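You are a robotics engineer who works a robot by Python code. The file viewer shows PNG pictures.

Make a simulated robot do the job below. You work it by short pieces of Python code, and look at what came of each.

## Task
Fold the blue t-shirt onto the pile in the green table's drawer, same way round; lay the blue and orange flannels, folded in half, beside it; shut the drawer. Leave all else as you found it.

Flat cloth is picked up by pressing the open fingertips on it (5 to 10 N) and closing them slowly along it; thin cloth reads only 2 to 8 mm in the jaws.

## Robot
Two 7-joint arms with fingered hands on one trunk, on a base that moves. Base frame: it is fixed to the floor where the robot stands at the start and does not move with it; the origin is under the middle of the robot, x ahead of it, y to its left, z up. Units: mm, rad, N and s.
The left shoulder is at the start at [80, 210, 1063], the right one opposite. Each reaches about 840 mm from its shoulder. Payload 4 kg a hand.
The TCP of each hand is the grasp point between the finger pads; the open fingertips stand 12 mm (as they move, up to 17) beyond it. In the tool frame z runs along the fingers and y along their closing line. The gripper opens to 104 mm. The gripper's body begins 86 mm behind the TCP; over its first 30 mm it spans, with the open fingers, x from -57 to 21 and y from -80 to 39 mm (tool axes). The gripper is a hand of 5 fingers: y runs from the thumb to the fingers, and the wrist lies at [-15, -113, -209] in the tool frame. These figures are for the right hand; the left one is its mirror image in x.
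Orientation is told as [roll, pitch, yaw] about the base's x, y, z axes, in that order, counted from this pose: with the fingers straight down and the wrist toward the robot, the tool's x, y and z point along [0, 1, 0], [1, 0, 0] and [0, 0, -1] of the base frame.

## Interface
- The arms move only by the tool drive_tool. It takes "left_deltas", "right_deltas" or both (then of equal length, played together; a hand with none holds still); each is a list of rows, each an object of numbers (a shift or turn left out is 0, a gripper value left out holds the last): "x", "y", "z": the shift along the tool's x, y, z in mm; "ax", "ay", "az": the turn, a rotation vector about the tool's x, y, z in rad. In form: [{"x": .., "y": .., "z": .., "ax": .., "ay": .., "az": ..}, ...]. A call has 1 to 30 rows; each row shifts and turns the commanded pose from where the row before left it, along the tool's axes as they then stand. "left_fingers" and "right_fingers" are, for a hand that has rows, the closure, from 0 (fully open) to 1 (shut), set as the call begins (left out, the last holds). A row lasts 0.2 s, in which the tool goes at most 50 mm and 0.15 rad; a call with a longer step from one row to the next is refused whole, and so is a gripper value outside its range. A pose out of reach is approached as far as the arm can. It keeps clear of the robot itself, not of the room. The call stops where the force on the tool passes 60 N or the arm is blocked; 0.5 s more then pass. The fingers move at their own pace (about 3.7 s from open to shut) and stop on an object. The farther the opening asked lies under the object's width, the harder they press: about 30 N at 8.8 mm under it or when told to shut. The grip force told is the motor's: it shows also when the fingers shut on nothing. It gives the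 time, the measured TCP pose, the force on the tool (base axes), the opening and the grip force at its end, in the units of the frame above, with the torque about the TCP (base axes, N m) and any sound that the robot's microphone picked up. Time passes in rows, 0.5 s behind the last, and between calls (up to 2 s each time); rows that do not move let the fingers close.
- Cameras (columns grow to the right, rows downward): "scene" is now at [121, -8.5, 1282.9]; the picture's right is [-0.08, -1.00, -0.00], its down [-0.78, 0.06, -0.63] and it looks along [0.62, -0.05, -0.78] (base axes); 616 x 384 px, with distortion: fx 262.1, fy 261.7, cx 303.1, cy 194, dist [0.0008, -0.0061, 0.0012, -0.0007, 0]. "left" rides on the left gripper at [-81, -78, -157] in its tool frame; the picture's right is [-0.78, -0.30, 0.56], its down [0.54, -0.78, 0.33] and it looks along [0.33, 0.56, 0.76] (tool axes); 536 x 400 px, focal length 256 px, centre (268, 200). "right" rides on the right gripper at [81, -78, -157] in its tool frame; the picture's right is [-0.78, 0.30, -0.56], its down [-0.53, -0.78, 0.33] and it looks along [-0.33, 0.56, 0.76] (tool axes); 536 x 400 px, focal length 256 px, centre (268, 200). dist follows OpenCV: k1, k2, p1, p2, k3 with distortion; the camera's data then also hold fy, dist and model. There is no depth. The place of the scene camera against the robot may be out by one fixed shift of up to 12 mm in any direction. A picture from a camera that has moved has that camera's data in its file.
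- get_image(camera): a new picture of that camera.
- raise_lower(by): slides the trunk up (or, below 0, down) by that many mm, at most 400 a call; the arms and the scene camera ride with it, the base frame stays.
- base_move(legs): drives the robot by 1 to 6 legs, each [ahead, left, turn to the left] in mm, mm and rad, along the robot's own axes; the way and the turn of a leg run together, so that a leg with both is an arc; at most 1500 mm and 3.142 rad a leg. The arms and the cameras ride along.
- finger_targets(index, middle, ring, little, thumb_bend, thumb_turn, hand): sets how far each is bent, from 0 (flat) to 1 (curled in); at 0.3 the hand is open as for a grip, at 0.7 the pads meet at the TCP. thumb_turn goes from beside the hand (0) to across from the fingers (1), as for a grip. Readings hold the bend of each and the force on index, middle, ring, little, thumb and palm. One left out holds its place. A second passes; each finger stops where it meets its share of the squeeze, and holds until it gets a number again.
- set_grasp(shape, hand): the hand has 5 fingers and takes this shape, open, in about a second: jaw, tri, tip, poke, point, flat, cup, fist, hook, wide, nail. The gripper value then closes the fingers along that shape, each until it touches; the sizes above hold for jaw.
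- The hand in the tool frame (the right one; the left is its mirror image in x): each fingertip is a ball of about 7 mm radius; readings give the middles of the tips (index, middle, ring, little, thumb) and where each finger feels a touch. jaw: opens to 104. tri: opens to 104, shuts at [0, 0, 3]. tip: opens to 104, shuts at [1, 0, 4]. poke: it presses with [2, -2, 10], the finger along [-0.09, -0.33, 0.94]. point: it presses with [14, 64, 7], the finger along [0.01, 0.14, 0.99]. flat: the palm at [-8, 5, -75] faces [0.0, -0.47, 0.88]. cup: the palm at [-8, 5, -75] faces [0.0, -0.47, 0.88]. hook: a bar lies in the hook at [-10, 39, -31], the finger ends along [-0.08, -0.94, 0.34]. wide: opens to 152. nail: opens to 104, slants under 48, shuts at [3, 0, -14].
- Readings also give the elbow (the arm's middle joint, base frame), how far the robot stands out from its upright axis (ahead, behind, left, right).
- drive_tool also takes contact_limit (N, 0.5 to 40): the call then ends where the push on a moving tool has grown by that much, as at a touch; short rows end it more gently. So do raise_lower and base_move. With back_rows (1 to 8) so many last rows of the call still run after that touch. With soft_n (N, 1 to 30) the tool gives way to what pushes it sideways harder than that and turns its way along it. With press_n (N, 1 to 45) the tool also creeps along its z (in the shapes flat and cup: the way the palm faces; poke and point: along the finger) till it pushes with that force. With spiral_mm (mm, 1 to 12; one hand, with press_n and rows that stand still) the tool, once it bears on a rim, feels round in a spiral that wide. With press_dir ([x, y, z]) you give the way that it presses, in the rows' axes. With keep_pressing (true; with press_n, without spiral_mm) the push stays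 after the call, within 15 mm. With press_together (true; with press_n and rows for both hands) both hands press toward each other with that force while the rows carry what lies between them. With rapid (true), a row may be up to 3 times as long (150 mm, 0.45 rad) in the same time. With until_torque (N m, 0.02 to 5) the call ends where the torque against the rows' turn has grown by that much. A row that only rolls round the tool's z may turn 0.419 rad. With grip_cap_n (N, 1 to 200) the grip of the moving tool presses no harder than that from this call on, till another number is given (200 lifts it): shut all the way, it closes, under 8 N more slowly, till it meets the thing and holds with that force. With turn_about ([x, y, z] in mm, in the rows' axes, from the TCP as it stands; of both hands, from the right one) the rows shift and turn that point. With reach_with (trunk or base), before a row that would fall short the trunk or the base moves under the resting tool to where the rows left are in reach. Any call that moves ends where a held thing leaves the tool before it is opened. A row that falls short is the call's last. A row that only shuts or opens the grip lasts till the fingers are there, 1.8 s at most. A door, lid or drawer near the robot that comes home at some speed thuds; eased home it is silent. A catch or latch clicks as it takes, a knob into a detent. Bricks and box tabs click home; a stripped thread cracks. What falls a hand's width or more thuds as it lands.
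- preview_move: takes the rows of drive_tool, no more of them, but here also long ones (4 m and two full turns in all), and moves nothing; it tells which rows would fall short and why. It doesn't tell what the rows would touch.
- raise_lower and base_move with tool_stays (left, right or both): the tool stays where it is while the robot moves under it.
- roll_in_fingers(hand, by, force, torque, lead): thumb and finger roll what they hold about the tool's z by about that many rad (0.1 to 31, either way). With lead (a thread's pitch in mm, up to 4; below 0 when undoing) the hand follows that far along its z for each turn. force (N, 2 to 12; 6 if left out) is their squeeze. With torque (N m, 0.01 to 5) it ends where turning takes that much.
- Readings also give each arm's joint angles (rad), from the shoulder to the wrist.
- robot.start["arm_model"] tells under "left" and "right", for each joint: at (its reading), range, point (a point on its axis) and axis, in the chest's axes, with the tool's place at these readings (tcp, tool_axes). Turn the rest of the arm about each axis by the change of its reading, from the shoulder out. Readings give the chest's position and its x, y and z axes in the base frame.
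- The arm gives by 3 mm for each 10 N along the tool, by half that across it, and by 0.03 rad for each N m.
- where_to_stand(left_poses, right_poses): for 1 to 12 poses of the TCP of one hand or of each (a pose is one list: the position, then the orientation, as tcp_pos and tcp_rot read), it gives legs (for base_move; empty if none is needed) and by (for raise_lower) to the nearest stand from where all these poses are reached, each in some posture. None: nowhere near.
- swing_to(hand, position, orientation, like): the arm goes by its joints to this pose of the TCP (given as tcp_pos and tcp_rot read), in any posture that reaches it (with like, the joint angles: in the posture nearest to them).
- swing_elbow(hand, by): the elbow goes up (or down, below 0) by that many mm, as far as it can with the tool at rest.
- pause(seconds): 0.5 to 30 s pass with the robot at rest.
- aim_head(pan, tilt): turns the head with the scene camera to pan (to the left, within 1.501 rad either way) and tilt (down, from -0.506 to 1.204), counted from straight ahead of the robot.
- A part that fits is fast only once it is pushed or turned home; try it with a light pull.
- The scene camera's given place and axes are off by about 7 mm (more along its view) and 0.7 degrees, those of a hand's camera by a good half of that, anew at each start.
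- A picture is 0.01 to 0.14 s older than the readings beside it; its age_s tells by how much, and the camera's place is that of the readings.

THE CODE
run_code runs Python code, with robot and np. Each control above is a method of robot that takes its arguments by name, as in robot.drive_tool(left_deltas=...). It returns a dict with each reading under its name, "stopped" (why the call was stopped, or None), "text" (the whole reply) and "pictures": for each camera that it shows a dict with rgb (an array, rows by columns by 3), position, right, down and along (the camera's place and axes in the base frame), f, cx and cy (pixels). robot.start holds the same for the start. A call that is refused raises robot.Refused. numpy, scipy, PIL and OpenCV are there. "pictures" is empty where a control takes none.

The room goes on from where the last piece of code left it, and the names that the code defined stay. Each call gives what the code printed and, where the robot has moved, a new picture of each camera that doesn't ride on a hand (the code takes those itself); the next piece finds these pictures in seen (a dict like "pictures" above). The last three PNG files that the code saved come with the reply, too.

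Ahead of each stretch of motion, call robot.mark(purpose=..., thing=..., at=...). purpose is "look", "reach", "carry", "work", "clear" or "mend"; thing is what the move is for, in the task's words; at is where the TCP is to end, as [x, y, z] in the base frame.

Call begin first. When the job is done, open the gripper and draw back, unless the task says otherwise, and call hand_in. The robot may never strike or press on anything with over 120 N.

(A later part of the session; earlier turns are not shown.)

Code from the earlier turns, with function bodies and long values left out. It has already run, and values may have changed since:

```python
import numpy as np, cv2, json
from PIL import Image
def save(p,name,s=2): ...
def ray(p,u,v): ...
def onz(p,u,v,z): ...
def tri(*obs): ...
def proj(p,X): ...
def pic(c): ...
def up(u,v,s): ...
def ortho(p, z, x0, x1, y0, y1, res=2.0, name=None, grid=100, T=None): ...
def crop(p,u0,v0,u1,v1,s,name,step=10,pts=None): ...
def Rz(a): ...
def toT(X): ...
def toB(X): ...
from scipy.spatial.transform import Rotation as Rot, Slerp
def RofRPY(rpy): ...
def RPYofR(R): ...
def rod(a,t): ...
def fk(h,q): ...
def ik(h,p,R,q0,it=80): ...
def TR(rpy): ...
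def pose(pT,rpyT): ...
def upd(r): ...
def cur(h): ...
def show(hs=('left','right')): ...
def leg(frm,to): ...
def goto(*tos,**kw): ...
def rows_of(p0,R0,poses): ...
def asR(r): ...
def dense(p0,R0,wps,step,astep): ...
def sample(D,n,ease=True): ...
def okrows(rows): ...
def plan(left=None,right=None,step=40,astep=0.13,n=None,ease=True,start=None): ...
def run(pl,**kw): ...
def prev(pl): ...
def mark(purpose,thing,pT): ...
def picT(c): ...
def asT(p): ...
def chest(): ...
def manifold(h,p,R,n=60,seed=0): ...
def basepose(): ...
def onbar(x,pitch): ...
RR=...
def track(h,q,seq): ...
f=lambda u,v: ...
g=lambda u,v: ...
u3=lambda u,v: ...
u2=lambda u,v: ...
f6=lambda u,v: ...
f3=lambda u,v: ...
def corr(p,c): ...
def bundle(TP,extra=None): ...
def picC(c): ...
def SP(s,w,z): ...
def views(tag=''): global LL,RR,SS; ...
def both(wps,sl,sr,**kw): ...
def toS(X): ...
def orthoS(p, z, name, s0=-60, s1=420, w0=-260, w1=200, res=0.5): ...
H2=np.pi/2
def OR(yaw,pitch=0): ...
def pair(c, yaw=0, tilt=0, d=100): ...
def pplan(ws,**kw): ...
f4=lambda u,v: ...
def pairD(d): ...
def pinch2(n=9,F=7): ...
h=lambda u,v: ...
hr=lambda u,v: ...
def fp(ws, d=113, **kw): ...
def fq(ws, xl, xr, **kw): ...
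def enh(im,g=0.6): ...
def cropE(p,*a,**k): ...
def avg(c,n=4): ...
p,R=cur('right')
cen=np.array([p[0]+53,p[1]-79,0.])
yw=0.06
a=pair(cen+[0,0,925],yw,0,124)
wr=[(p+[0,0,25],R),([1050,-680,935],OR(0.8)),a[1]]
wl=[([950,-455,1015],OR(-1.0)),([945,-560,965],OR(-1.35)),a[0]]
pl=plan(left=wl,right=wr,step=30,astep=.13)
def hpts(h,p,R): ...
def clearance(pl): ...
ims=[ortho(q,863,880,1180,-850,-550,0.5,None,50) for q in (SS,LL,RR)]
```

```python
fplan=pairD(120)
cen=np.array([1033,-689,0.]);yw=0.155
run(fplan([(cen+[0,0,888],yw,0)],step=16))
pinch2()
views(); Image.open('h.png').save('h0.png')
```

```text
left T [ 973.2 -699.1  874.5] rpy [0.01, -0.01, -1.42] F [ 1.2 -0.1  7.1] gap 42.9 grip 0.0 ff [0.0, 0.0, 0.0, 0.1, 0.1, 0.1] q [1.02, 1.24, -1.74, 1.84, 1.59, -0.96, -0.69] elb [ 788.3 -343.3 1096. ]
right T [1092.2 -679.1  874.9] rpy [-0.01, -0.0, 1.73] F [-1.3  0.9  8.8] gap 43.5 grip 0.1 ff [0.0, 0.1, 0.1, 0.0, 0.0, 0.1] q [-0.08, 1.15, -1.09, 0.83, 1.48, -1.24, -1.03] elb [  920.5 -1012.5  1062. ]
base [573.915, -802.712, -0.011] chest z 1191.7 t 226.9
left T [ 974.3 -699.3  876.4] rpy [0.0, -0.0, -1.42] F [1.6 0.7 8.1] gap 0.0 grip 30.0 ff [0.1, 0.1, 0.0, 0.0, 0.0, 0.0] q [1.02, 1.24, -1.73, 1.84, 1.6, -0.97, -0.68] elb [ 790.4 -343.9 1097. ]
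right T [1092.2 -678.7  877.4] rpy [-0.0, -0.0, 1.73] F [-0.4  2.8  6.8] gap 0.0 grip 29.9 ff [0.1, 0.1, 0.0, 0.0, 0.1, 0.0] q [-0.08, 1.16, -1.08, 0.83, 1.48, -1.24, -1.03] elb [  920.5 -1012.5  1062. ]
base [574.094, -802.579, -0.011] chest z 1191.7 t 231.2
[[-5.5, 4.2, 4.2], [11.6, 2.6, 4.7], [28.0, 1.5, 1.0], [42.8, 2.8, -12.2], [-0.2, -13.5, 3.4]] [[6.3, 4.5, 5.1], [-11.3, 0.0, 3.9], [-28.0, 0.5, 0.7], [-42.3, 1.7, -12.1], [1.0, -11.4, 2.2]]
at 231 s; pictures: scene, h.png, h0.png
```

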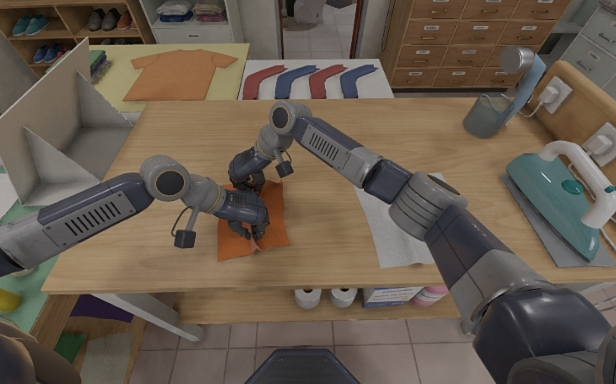

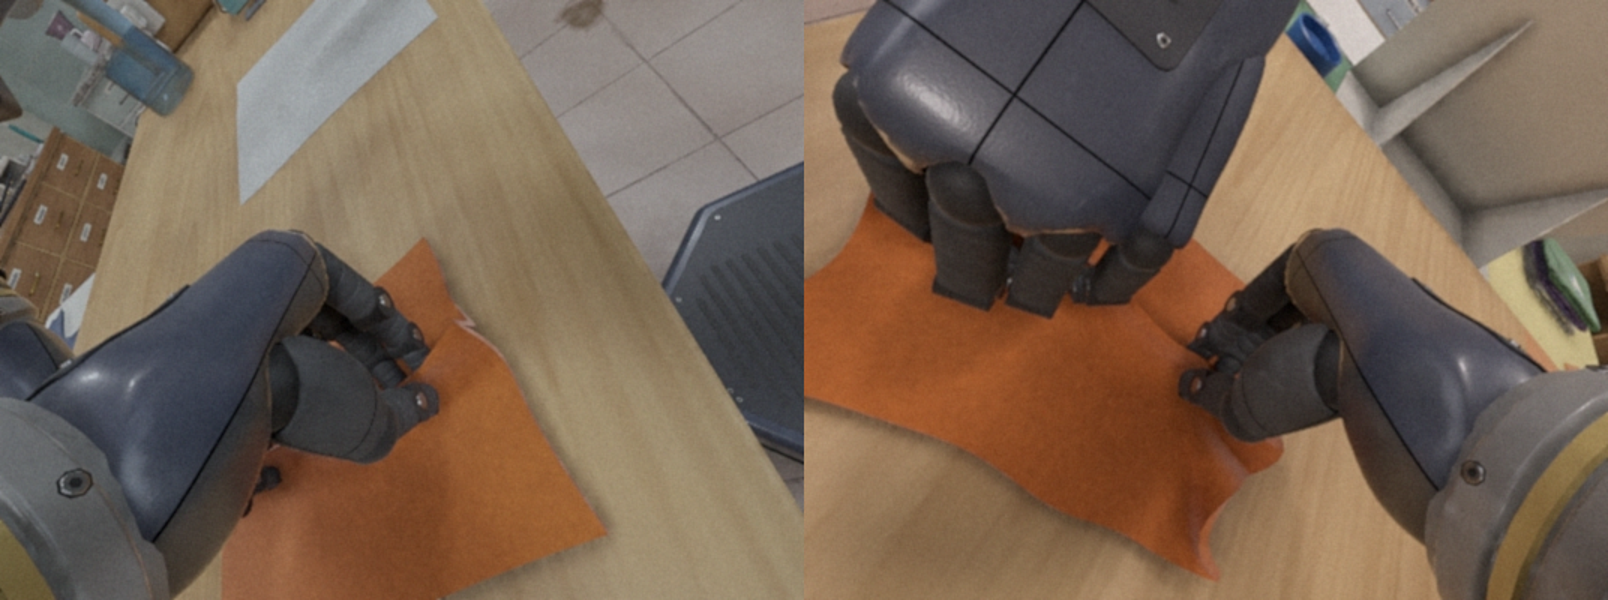

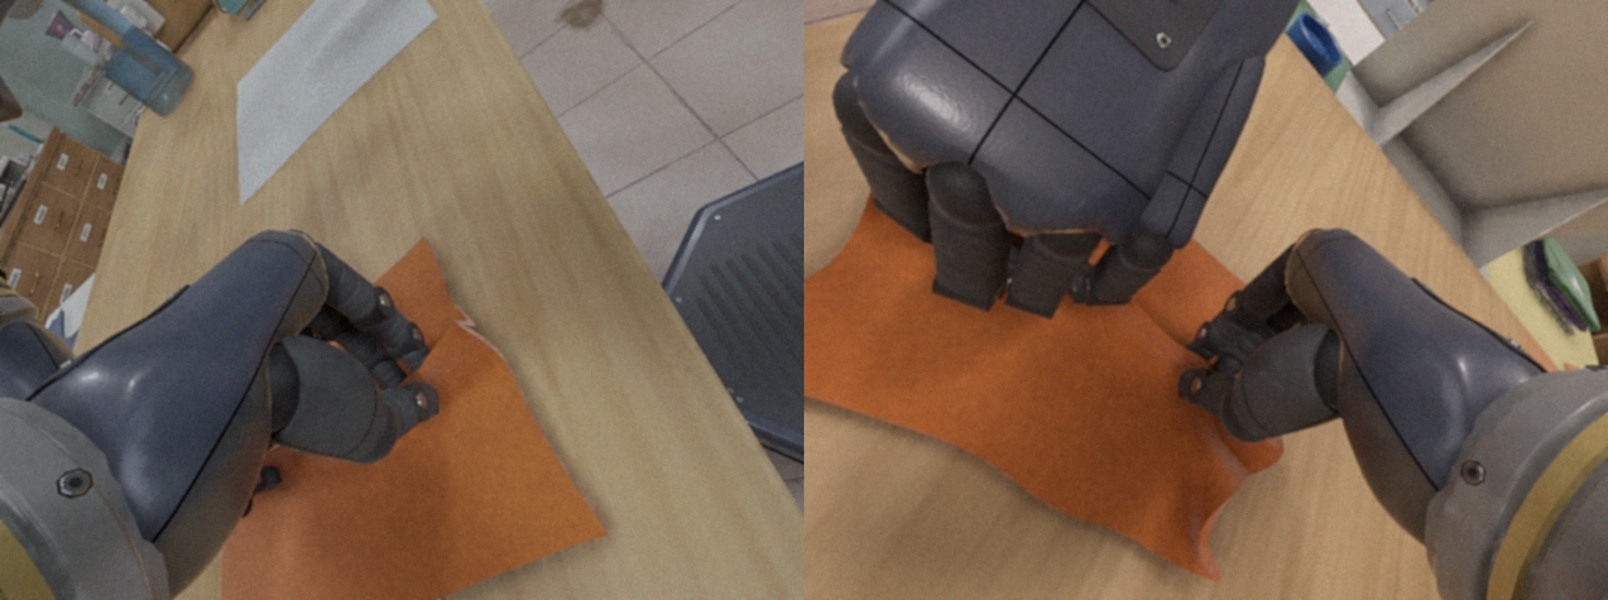

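```python
c0=(cur('left')[0]+cur('right')[0])/2
mark('carry','orange flannel',c0+[-45,-10,135])
pl=fplan([(c0+[0,0,20],yw,0),(c0+[-10,-3,95],yw,-.05),(c0+[-45,-12,135],0.05,-0.25)],step=16,astep=.06); prev(pl)
run(pl); show()
views(); crop(SS,170,110,370,290,6,'a.png',10)
```

```text
11 rows: every row is in reach
left fingertips at the last pose, as now bent (base frame): [[784.0, -858.0, 1003.0], [802.0, -859.0, 1003.0], [818.0, -860.0, 1007.0], [832.0, -866.0, 1019.0], [792.0, -842.0, 1009.0]]
right fingertips at the last pose, as now bent (base frame): [[905.0, -865.0, 1004.0], [922.0, -872.0, 1004.0], [938.0, -874.0, 1007.0], [953.0, -877.0, 1020.0], [907.0, -881.0, 1004.0]]
left T [ 927.8 -704.1 1008.5] rpy [-0.0, 0.26, -1.52] F [ 1.3  0.8 -1.2] gap 0.0 grip 30.3 ff [0.1, 0.0, 0.0, 0.0, 0.0, 0.0] q [0.83, 1.66, -1.43, 2.0, 1.84, -1.3, -0.34] elb [ 844.6 -362.7 1215. ]
right T [1048.7 -698.3 1009.3] rpy [-0.0, -0.24, 1.62] F [-2.6  2.1  1.5] gap 0.0 grip 30.1 ff [0.0, 0.0, 0.0, 0.0, 0.0, 0.1] q [0.17, 1.14, -0.97, 1.33, 1.53, -1.29, -0.7] elb [  909.9 -1078.3  1056. ]
base [575.363, -802.861, -0.011] chest z 1191.5 t 233.8
at 234 s; pictures: scene, h.png, a.png
```

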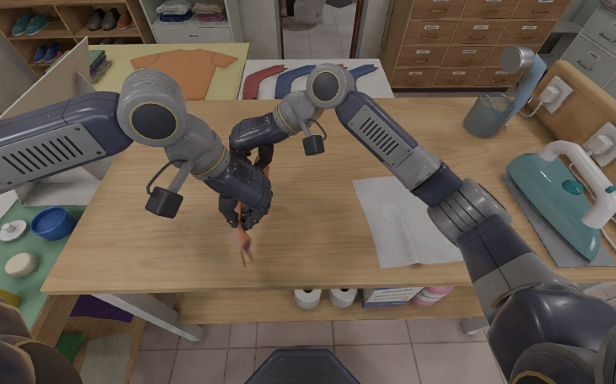

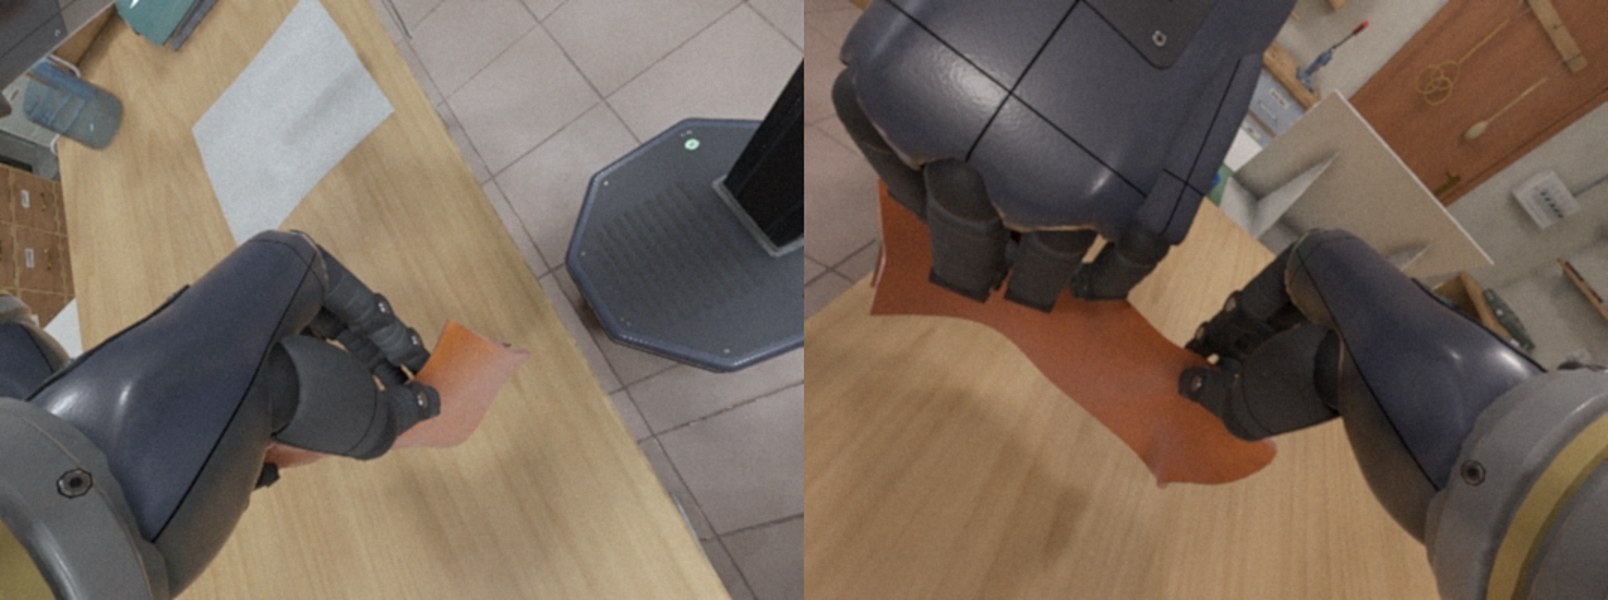

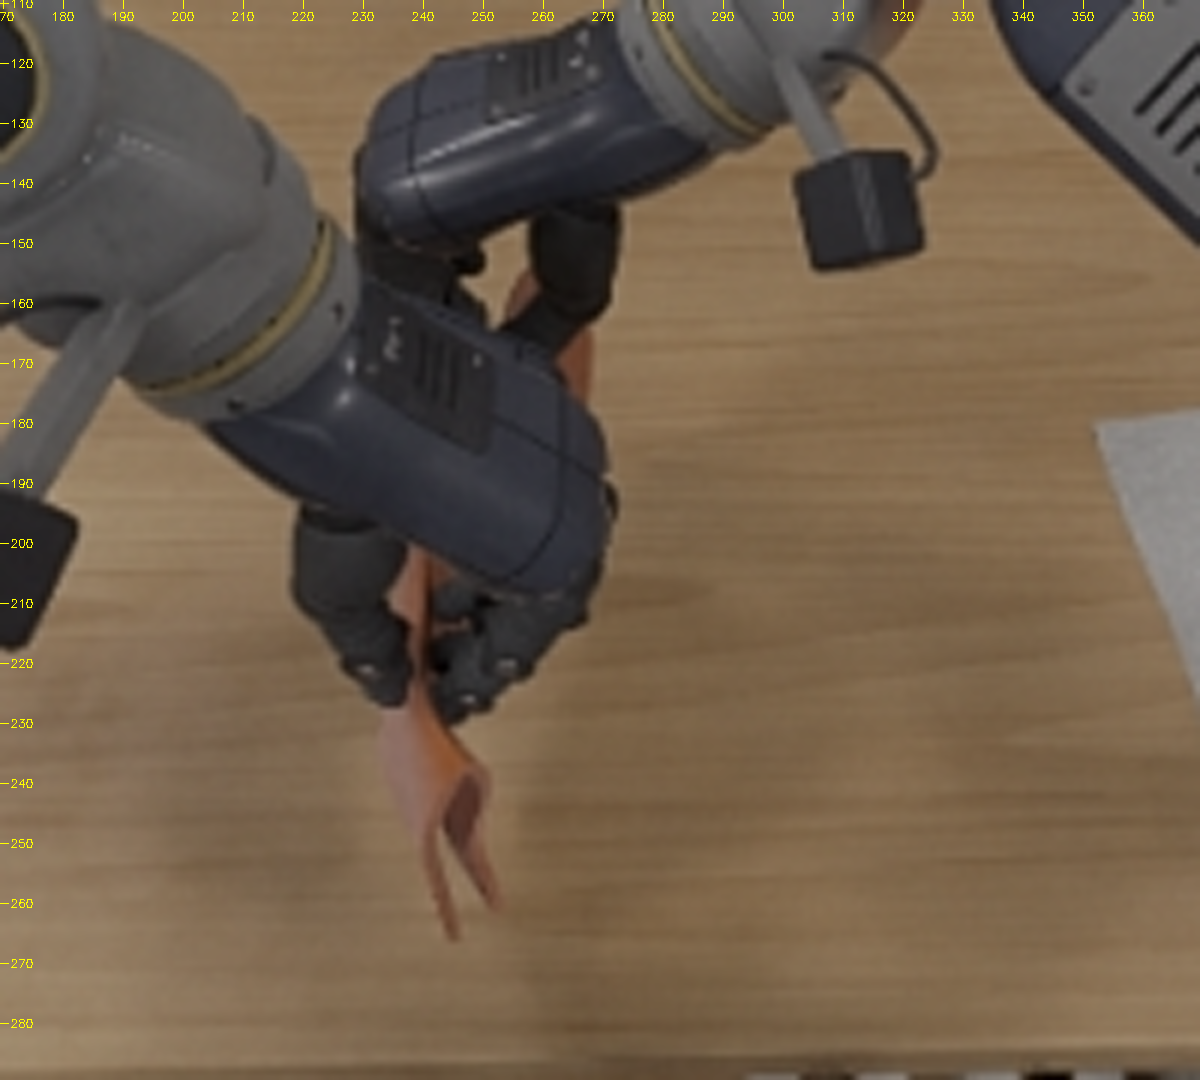

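```python
mark('carry','orange flannel',[438,115,738])
goto((240,-795,0),(22,-520,0),(22,55,0))
upd(robot.aim_head(pan=0.1,tilt=1.1))
upd(robot.raise_lower(by=-50)); show()
views(); crop(SS,170,90,410,290,5,'a.png',10)
Image.fromarray(enh(np.hstack([ortho(q,706,310,620,30,240,0.4,None,50) for q in (SS,LL,RR)]))).save('b.png')
```

```text
left T [374.3 157.1 958.9] rpy [-0.0, 0.25, -1.51] F [ 2.  -0.3  0.9] gap 0.0 grip 29.9 ff [0.0, 0.0, 0.0, 0.0, 0.1, 0.1] q [0.83, 1.66, -1.43, 2.0, 1.84, -1.3, -0.34] elb [ 286.3  497.8 1166. ]
right T [494.8 164.2 959.4] rpy [-0.0, -0.24, 1.64] F [-2.2  2.6 -0.2] gap 0.0 grip 29.8 ff [0.0, 0.1, 0.0, 0.0, 0.0, 0.1] q [0.17, 1.14, -0.97, 1.33, 1.53, -1.29, -0.7] elb [ 361.6 -217.  1006. ]
base [23.014, 53.354, 0.002] chest z 1142.4 t 244.2
at 245 s; pictures: scene, h.png, a.png, b.png
```

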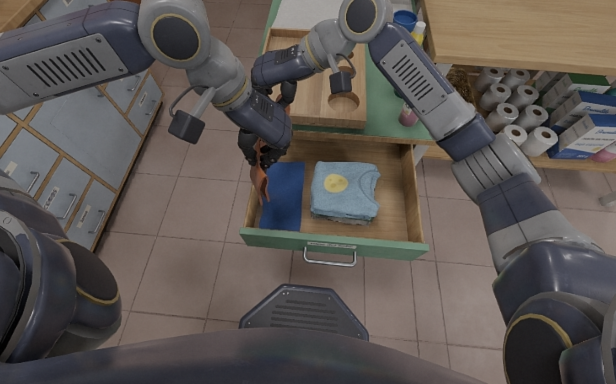

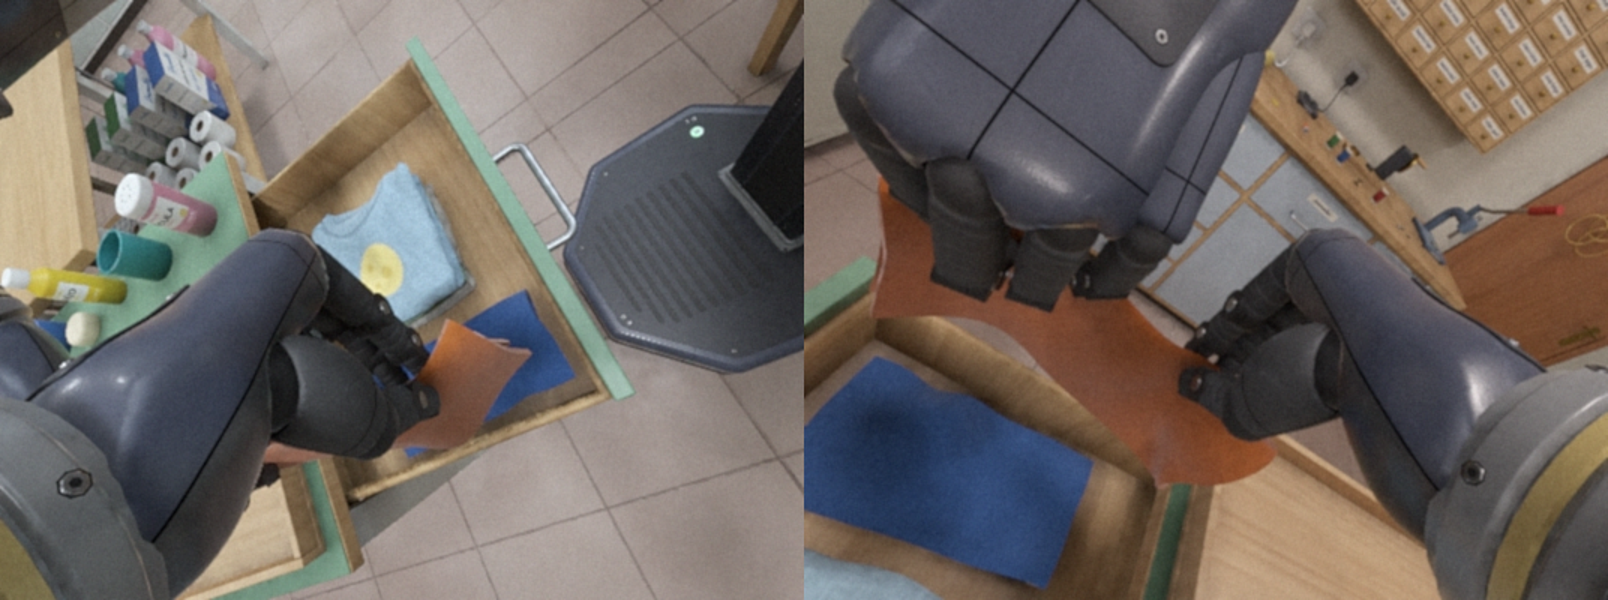

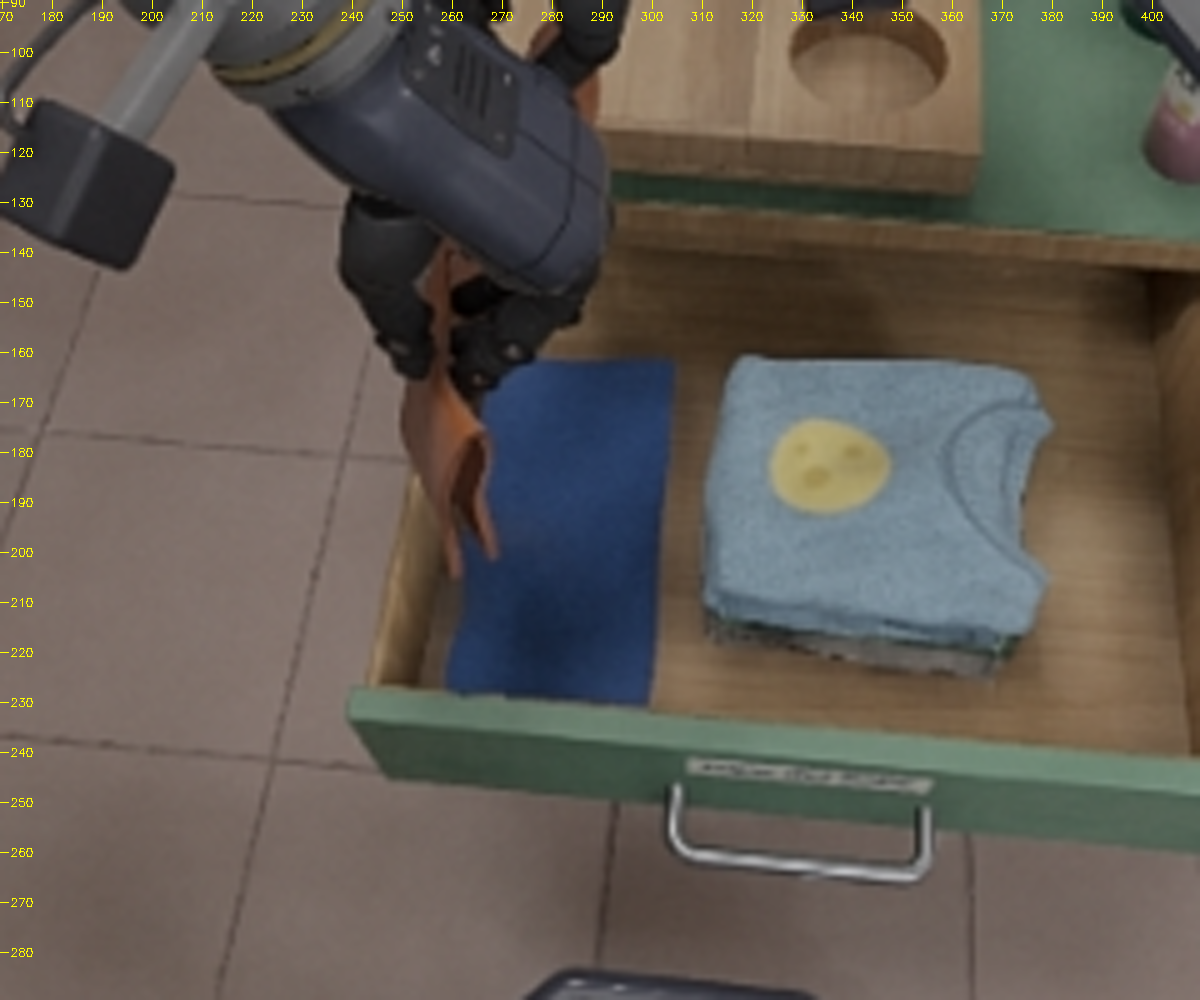

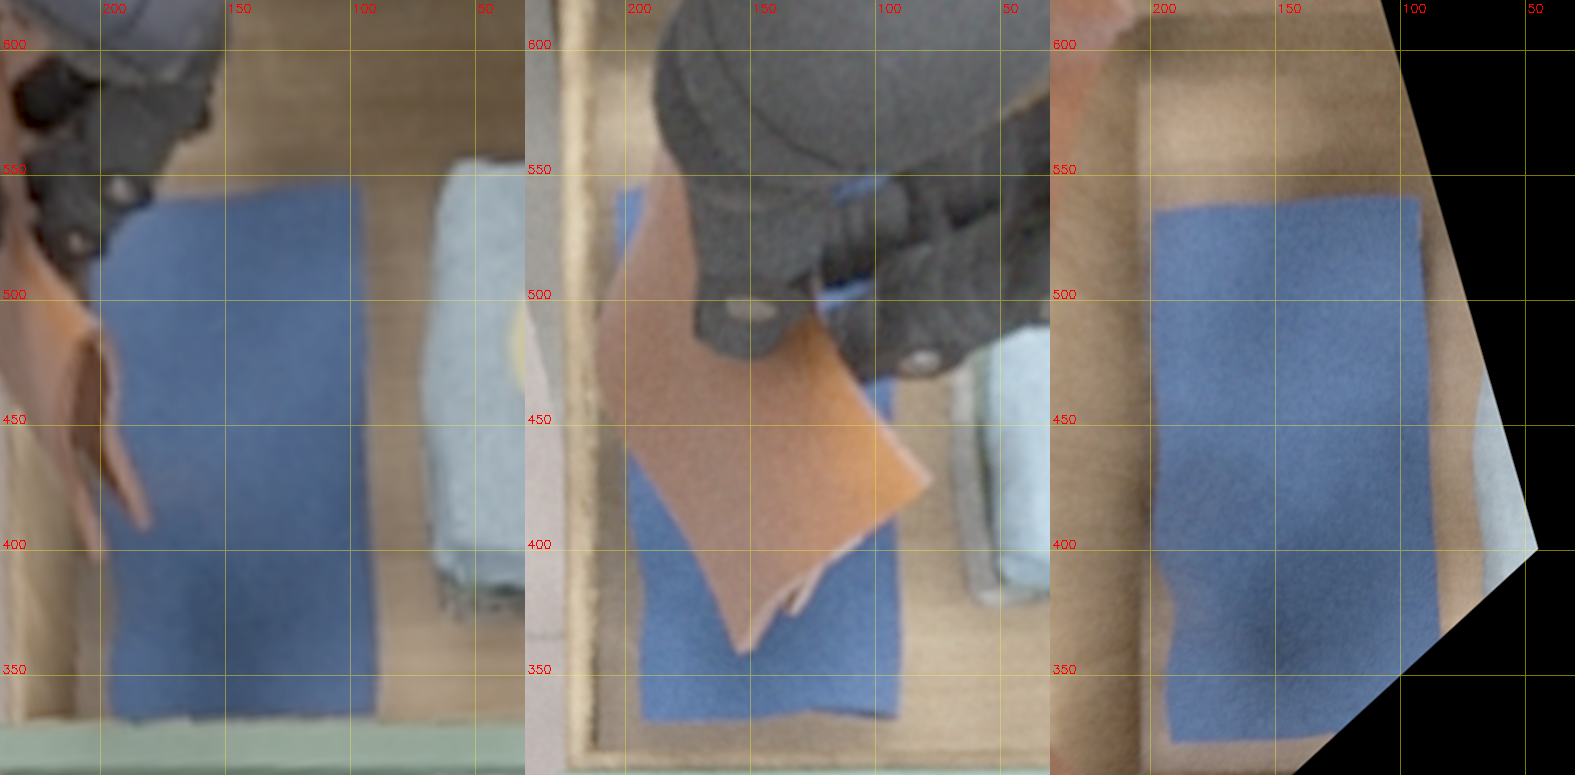

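```python
print(tri((SS,260.5,205),(LL,*h(531,351))),tri((SS,268.5,201),(LL,*h(511,340)),(RR,*hr(871,316))))
w4=[(163,172,900,-.25,-.35,.06),(172,184,852,-.28,-.45,.08),(205,212,824,-.3,-.55,.1)]
w5=[(204,212,806,-.3,-.55,.1),(186,196,792,-.28,-.5,.1),(161,170,772,-.25,-.38,.1),(136,143,751,-.2,-.2,.12),(113,119,735,-.15,-.05,.15)]
prev(fq(w4+w5,378,498,step=25))
run(fq(w4,378,498,step=17,astep=.07)); show()
views(); crop(SS,190,110,390,280,6,'a.png',10)
```

```text
(array([334.9, 167.1, 852.7]), [2.8, 2.8]) (array([343.3, 152. , 853.7]), [1.5, 2.2, 2.8])
13 rows: every row is in reach
left fingertips at the last pose, as now bent (base frame): [[386.0, 43.0, 730.0], [404.0, 43.0, 729.0], [420.0, 43.0, 733.0], [435.0, 40.0, 746.0], [392.0, 59.0, 732.0]]
right fingertips at the last pose, as now bent (base frame): [[505.0, 37.0, 729.0], [523.0, 28.0, 730.0], [539.0, 25.0, 733.0], [554.0, 24.0, 746.0], [507.0, 21.0, 731.0]]
left T [378.2 205.4 823.1] rpy [-0.0, 0.3, -1.48] F [ 1.1 -0.2 -1.3] gap 0.0 grip 30.5 ff [0.0, 0.0, 0.0, 0.0, 0.0, 0.1] q [0.96, 1.42, -1.82, 1.97, 1.5, -1.09, -0.49] elb [ 253.2  518.3 1102. ]
right T [498.2 212.6 823. ] rpy [0.0, -0.55, 1.56] F [-3.4  0.9  2.3] gap 0.0 grip 30.3 ff [0.0, 0.0, 0.1, 0.0, 0.0, 0.0] q [0.12, 0.73, -0.92, 1.14, 1.62, -0.95, -1.21] elb [ 288.5 -194.5  910. ]
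base [22.961, 53.649, 0.002] chest z 1141.8 t 247.5
at 248 s; pictures: scene, h.png, a.png
```

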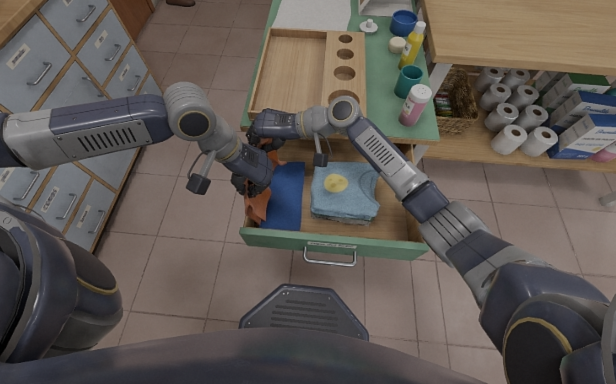

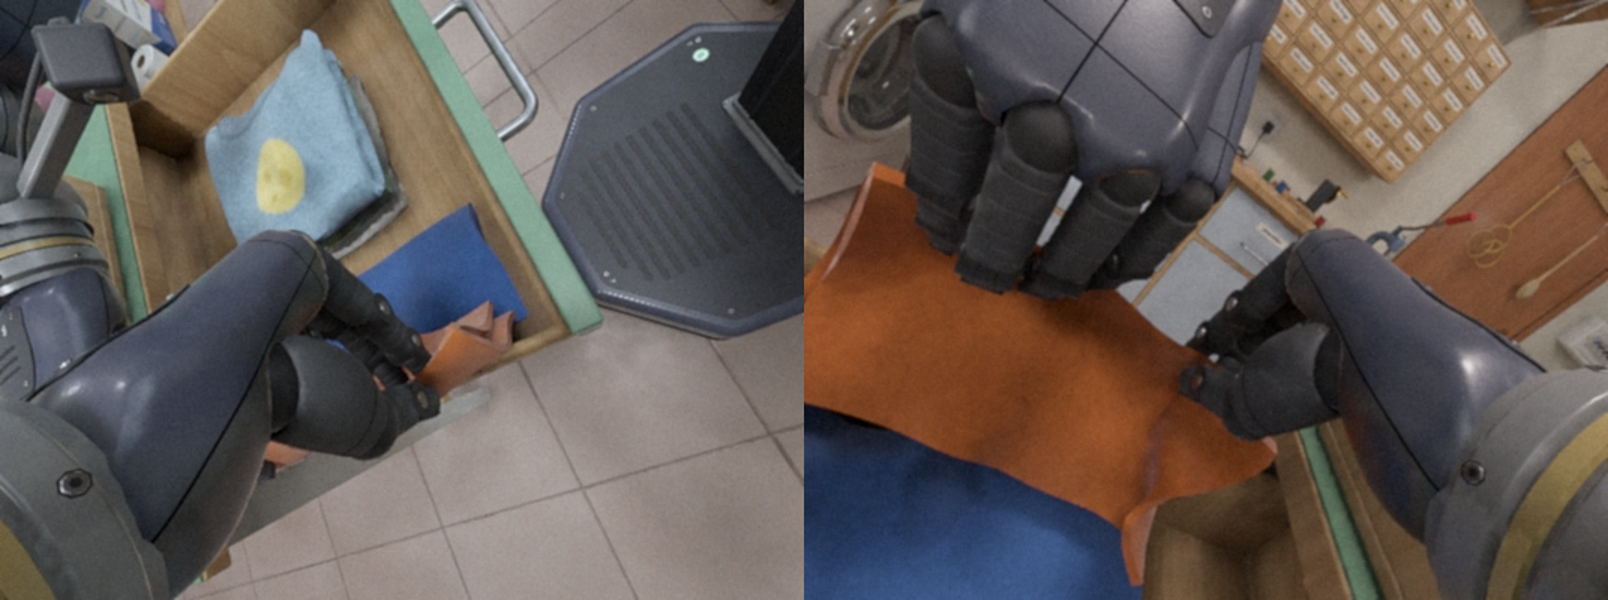

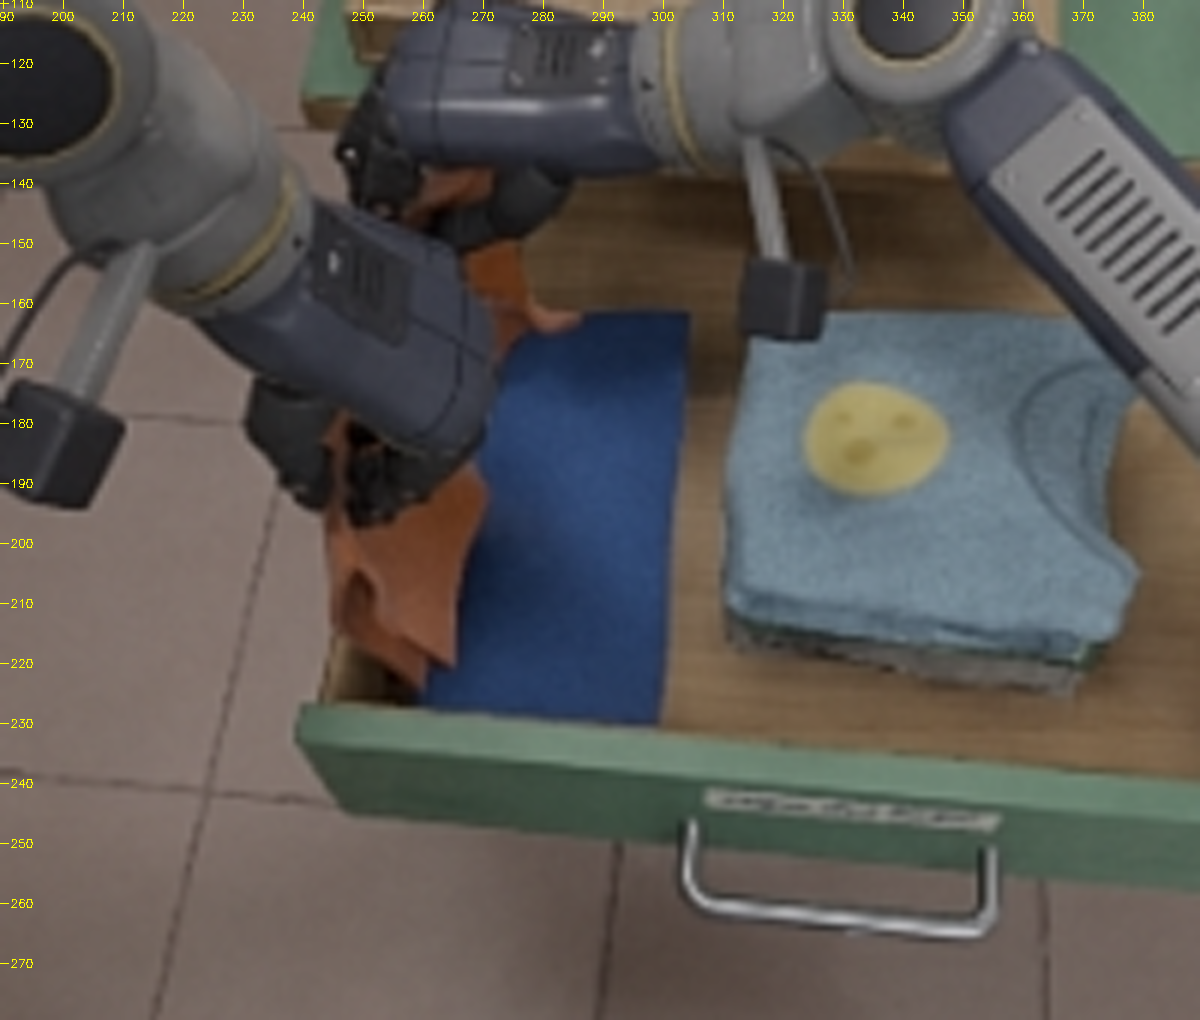

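```python
print('far',tri((SS,286,163),(RR,*hr(1137,585))))
print('far bend',tri((SS,278,165),(RR,*hr(1122,528))))
print('near inner',tri((SS,265.5,220),(LL,*h(489,303))),'near outer',tri((SS,260,224),(LL,*h(513,312))))
Ra=avg('right');La=avg('left')
cropE(Ra,0,180,340,400,4,'a.png',20);cropE(La,250,160,380,290,8,'b.png',20);
```

```text
far (array([513.6, 144.8, 743.7]), [1.1, 1.1])
far bend (array([501.1, 164.9, 747.6]), [0.1, 0.1])
near inner (array([348.1, 176.1, 727.6]), [1.6, 1.6]) near outer (array([336.7, 188.7, 724.8]), [1.3, 1.3])
at 248 s; pictures: a.png, b.png
```

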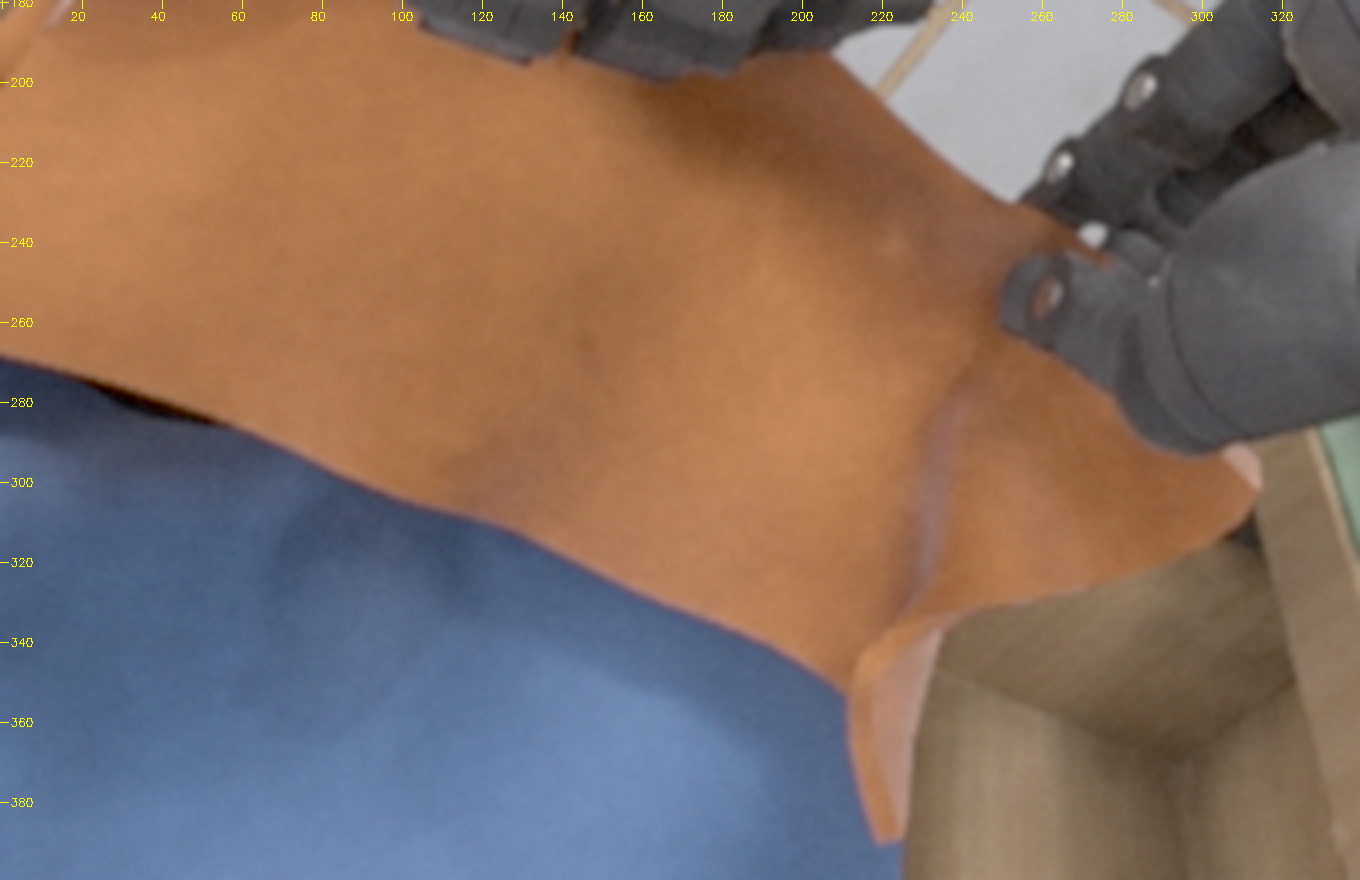

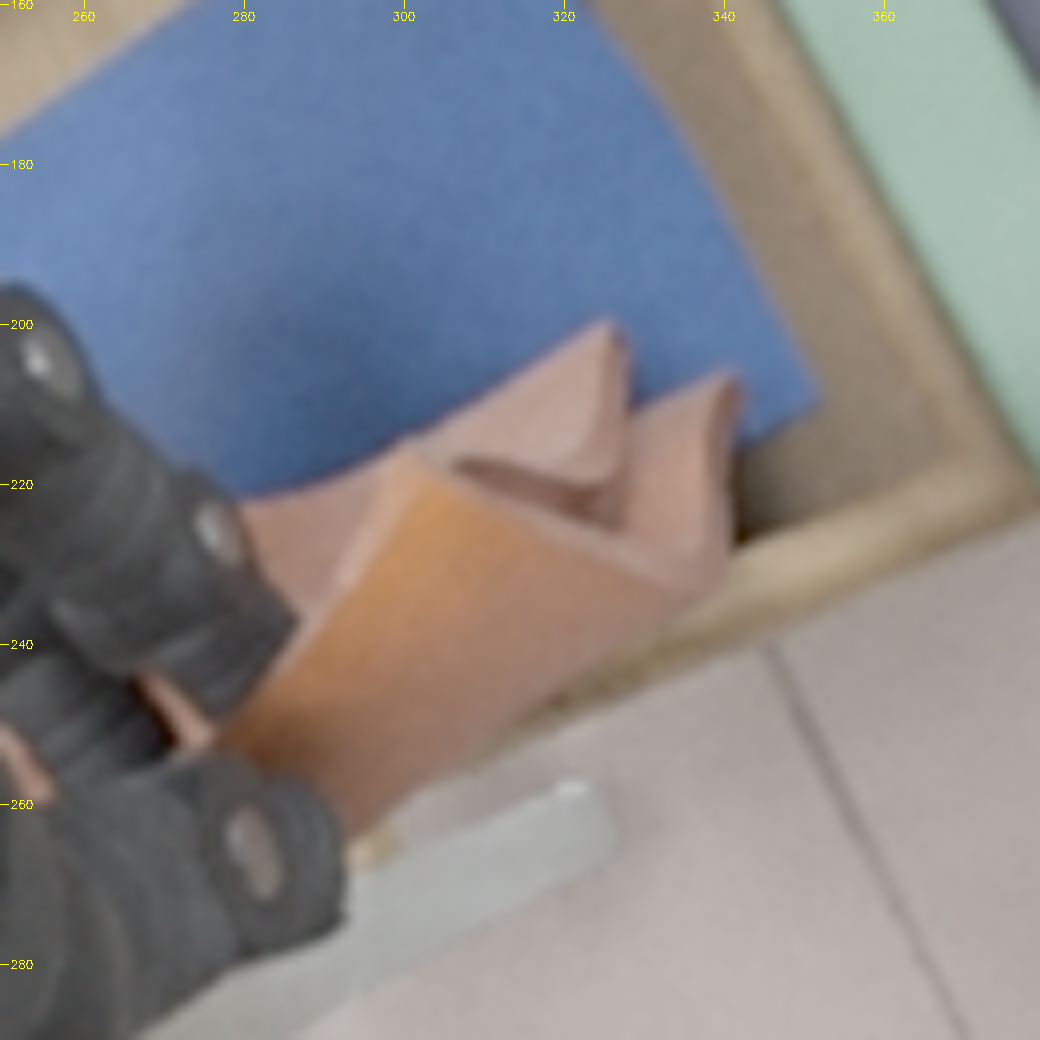

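```python
for uv in [(0,268),(60,287),(120,309),(170,332),(210,352),(222,390)]:
    print(uv,[onz(Ra,*uv,z) for z in (712,722,735)])
print('crest far tip',[ (lambda o,d:o+d*(x-o[0])/d[0])(*ray(Ra,314,298)) for x in (535,545)])
for uv in [(265.5,220),(267,203),(271,191),(273,168),(278,165),(286,163)]:
    print(uv,[onz(SS,*uv,z) for z in (712,722,735)])
Sa=avg('scene');cropE(Sa,230,130,320,235,10,'a.png',10);
```

```text
(0, 268) [array([353.2, 190.2, 712. ]), array([356. , 183.6, 722. ]), array([359.6, 175.1, 735. ])]
(60, 287) [array([389.5, 192.9, 712. ]), array([390.5, 186.2, 722. ]), array([391.8, 177.5, 735. ])]
(120, 309) [array([433.8, 193.9, 712. ]), array([432.7, 187.1, 722. ]), array([431.2, 178.3, 735. ])]
(170, 332) [array([478.2, 191. , 712. ]), array([474.9, 184.4, 722. ]), array([470.6, 175.8, 735. ])]
(210, 352) [array([518.1, 187.2, 712. ]), array([512.9, 180.7, 722. ]), array([506. , 172.4, 735. ])]
(222, 390) [array([534. , 161.5, 712. ]), array([528. , 156.4, 722. ]), array([520.1, 149.6, 735. ])]
crest far tip [array([535. , 177.3, 824.2]), array([545. , 187.1, 816.8])]
(265.5, 220) [array([352.3, 179.6, 712. ]), array([348.6, 177.7, 722. ]), array([343.8, 175.3, 735. ])]
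(267, 203) [array([400.8, 183.5, 712. ]), array([396.4, 181.6, 722. ]), array([390.6, 179. , 735. ])]
(271, 191) [array([437.9, 178.4, 712. ]), array([432.8, 176.5, 722. ]), array([426.3, 174.1, 735. ])]
(273, 168) [array([512.3, 184. , 712. ]), array([506.1, 182.1, 722. ]), array([498. , 179.5, 735. ])]
(278, 165) [array([523.9, 171.2, 712. ]), array([517.5, 169.4, 722. ]), array([509.2, 167.1, 735. ])]
(286, 163) [array([533., 149., 712.]), array([526.5, 147.6, 722. ]), array([518. , 145.8, 735. ])]
at 248 s; pictures: a.png
```

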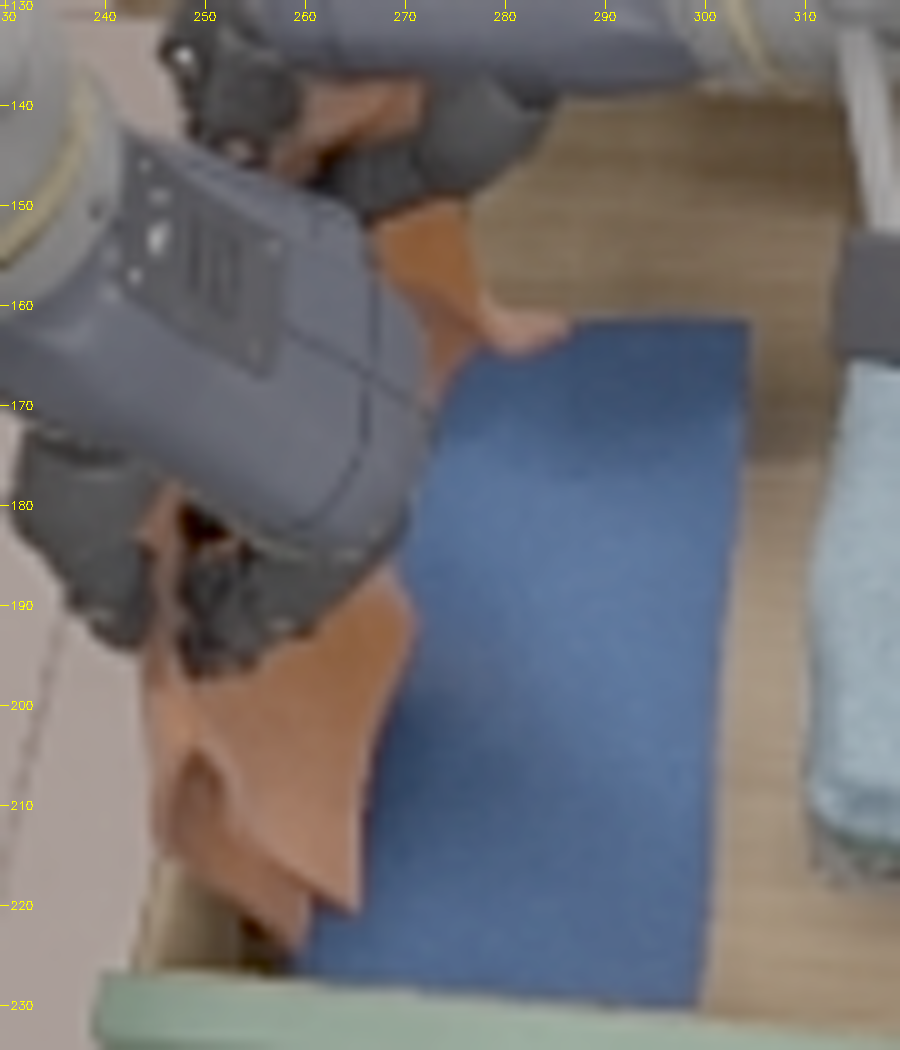

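```python
def fr(ws,xl=378,xr=497,**kw):
    # (y left, y right, z, tilt left, tilt right, extra yaw left, extra yaw right)
    return plan(left=[([xl,w[0],w[2]],OR(-H2+w[5],-w[3])) for w in ws],right=[([xr,w[1],w[2]],OR(H2+w[6],w[4])) for w in ws],**kw)
pl=fr([(190,196,822,-.42,-.55,-.05,.45)],step=10,astep=.09); prev(pl); print(clearance(pl))
run(pl); show()
views(); Sa=avg('scene');cropE(Sa,230,130,320,235,10,'a.png',10);
```

```text
6 rows: every row is in reach
left fingertips at the last pose, as now bent (base frame): [[399.0, 121.0, 817.0], [417.0, 117.0, 816.0], [433.0, 114.0, 821.0], [446.0, 105.0, 832.0], [408.0, 134.0, 824.0]]
right fingertips at the last pose, as now bent (base frame): [[515.0, 110.0, 820.0], [535.0, 111.0, 818.0], [551.0, 114.0, 821.0], [566.0, 113.0, 833.0], [523.0, 98.0, 815.0]]
[82, 85, 88, 91, 94, 96]
left T [378.1 189.6 822.2] rpy [0.0, 0.42, -1.62] F [ 1.3  0.9 -1.2] gap 0.0 grip 30.0 ff [0.0, 0.0, 0.1, 0.0, 0.1, 0.1] q [0.78, 1.48, -1.83, 1.94, 1.48, -1.17, -0.45] elb [ 299.5  486.  1118.1]
right T [497.1 196.3 822. ] rpy [0.0, -0.55, 2.02] F [-4.2  1.7  2.8] gap 0.0 grip 29.5 ff [0.0, 0.0, 0.1, 0.1, 0.0, 0.0] q [-0.11, 1.0, -0.82, 0.59, 1.88, -1.45, -1.67] elb [ 345.9 -145.7  968. ]
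base [23.569, 53.656, 0.002] chest z 1141.0 t 250.0
at 250 s; pictures: scene, h.png, a.png
```

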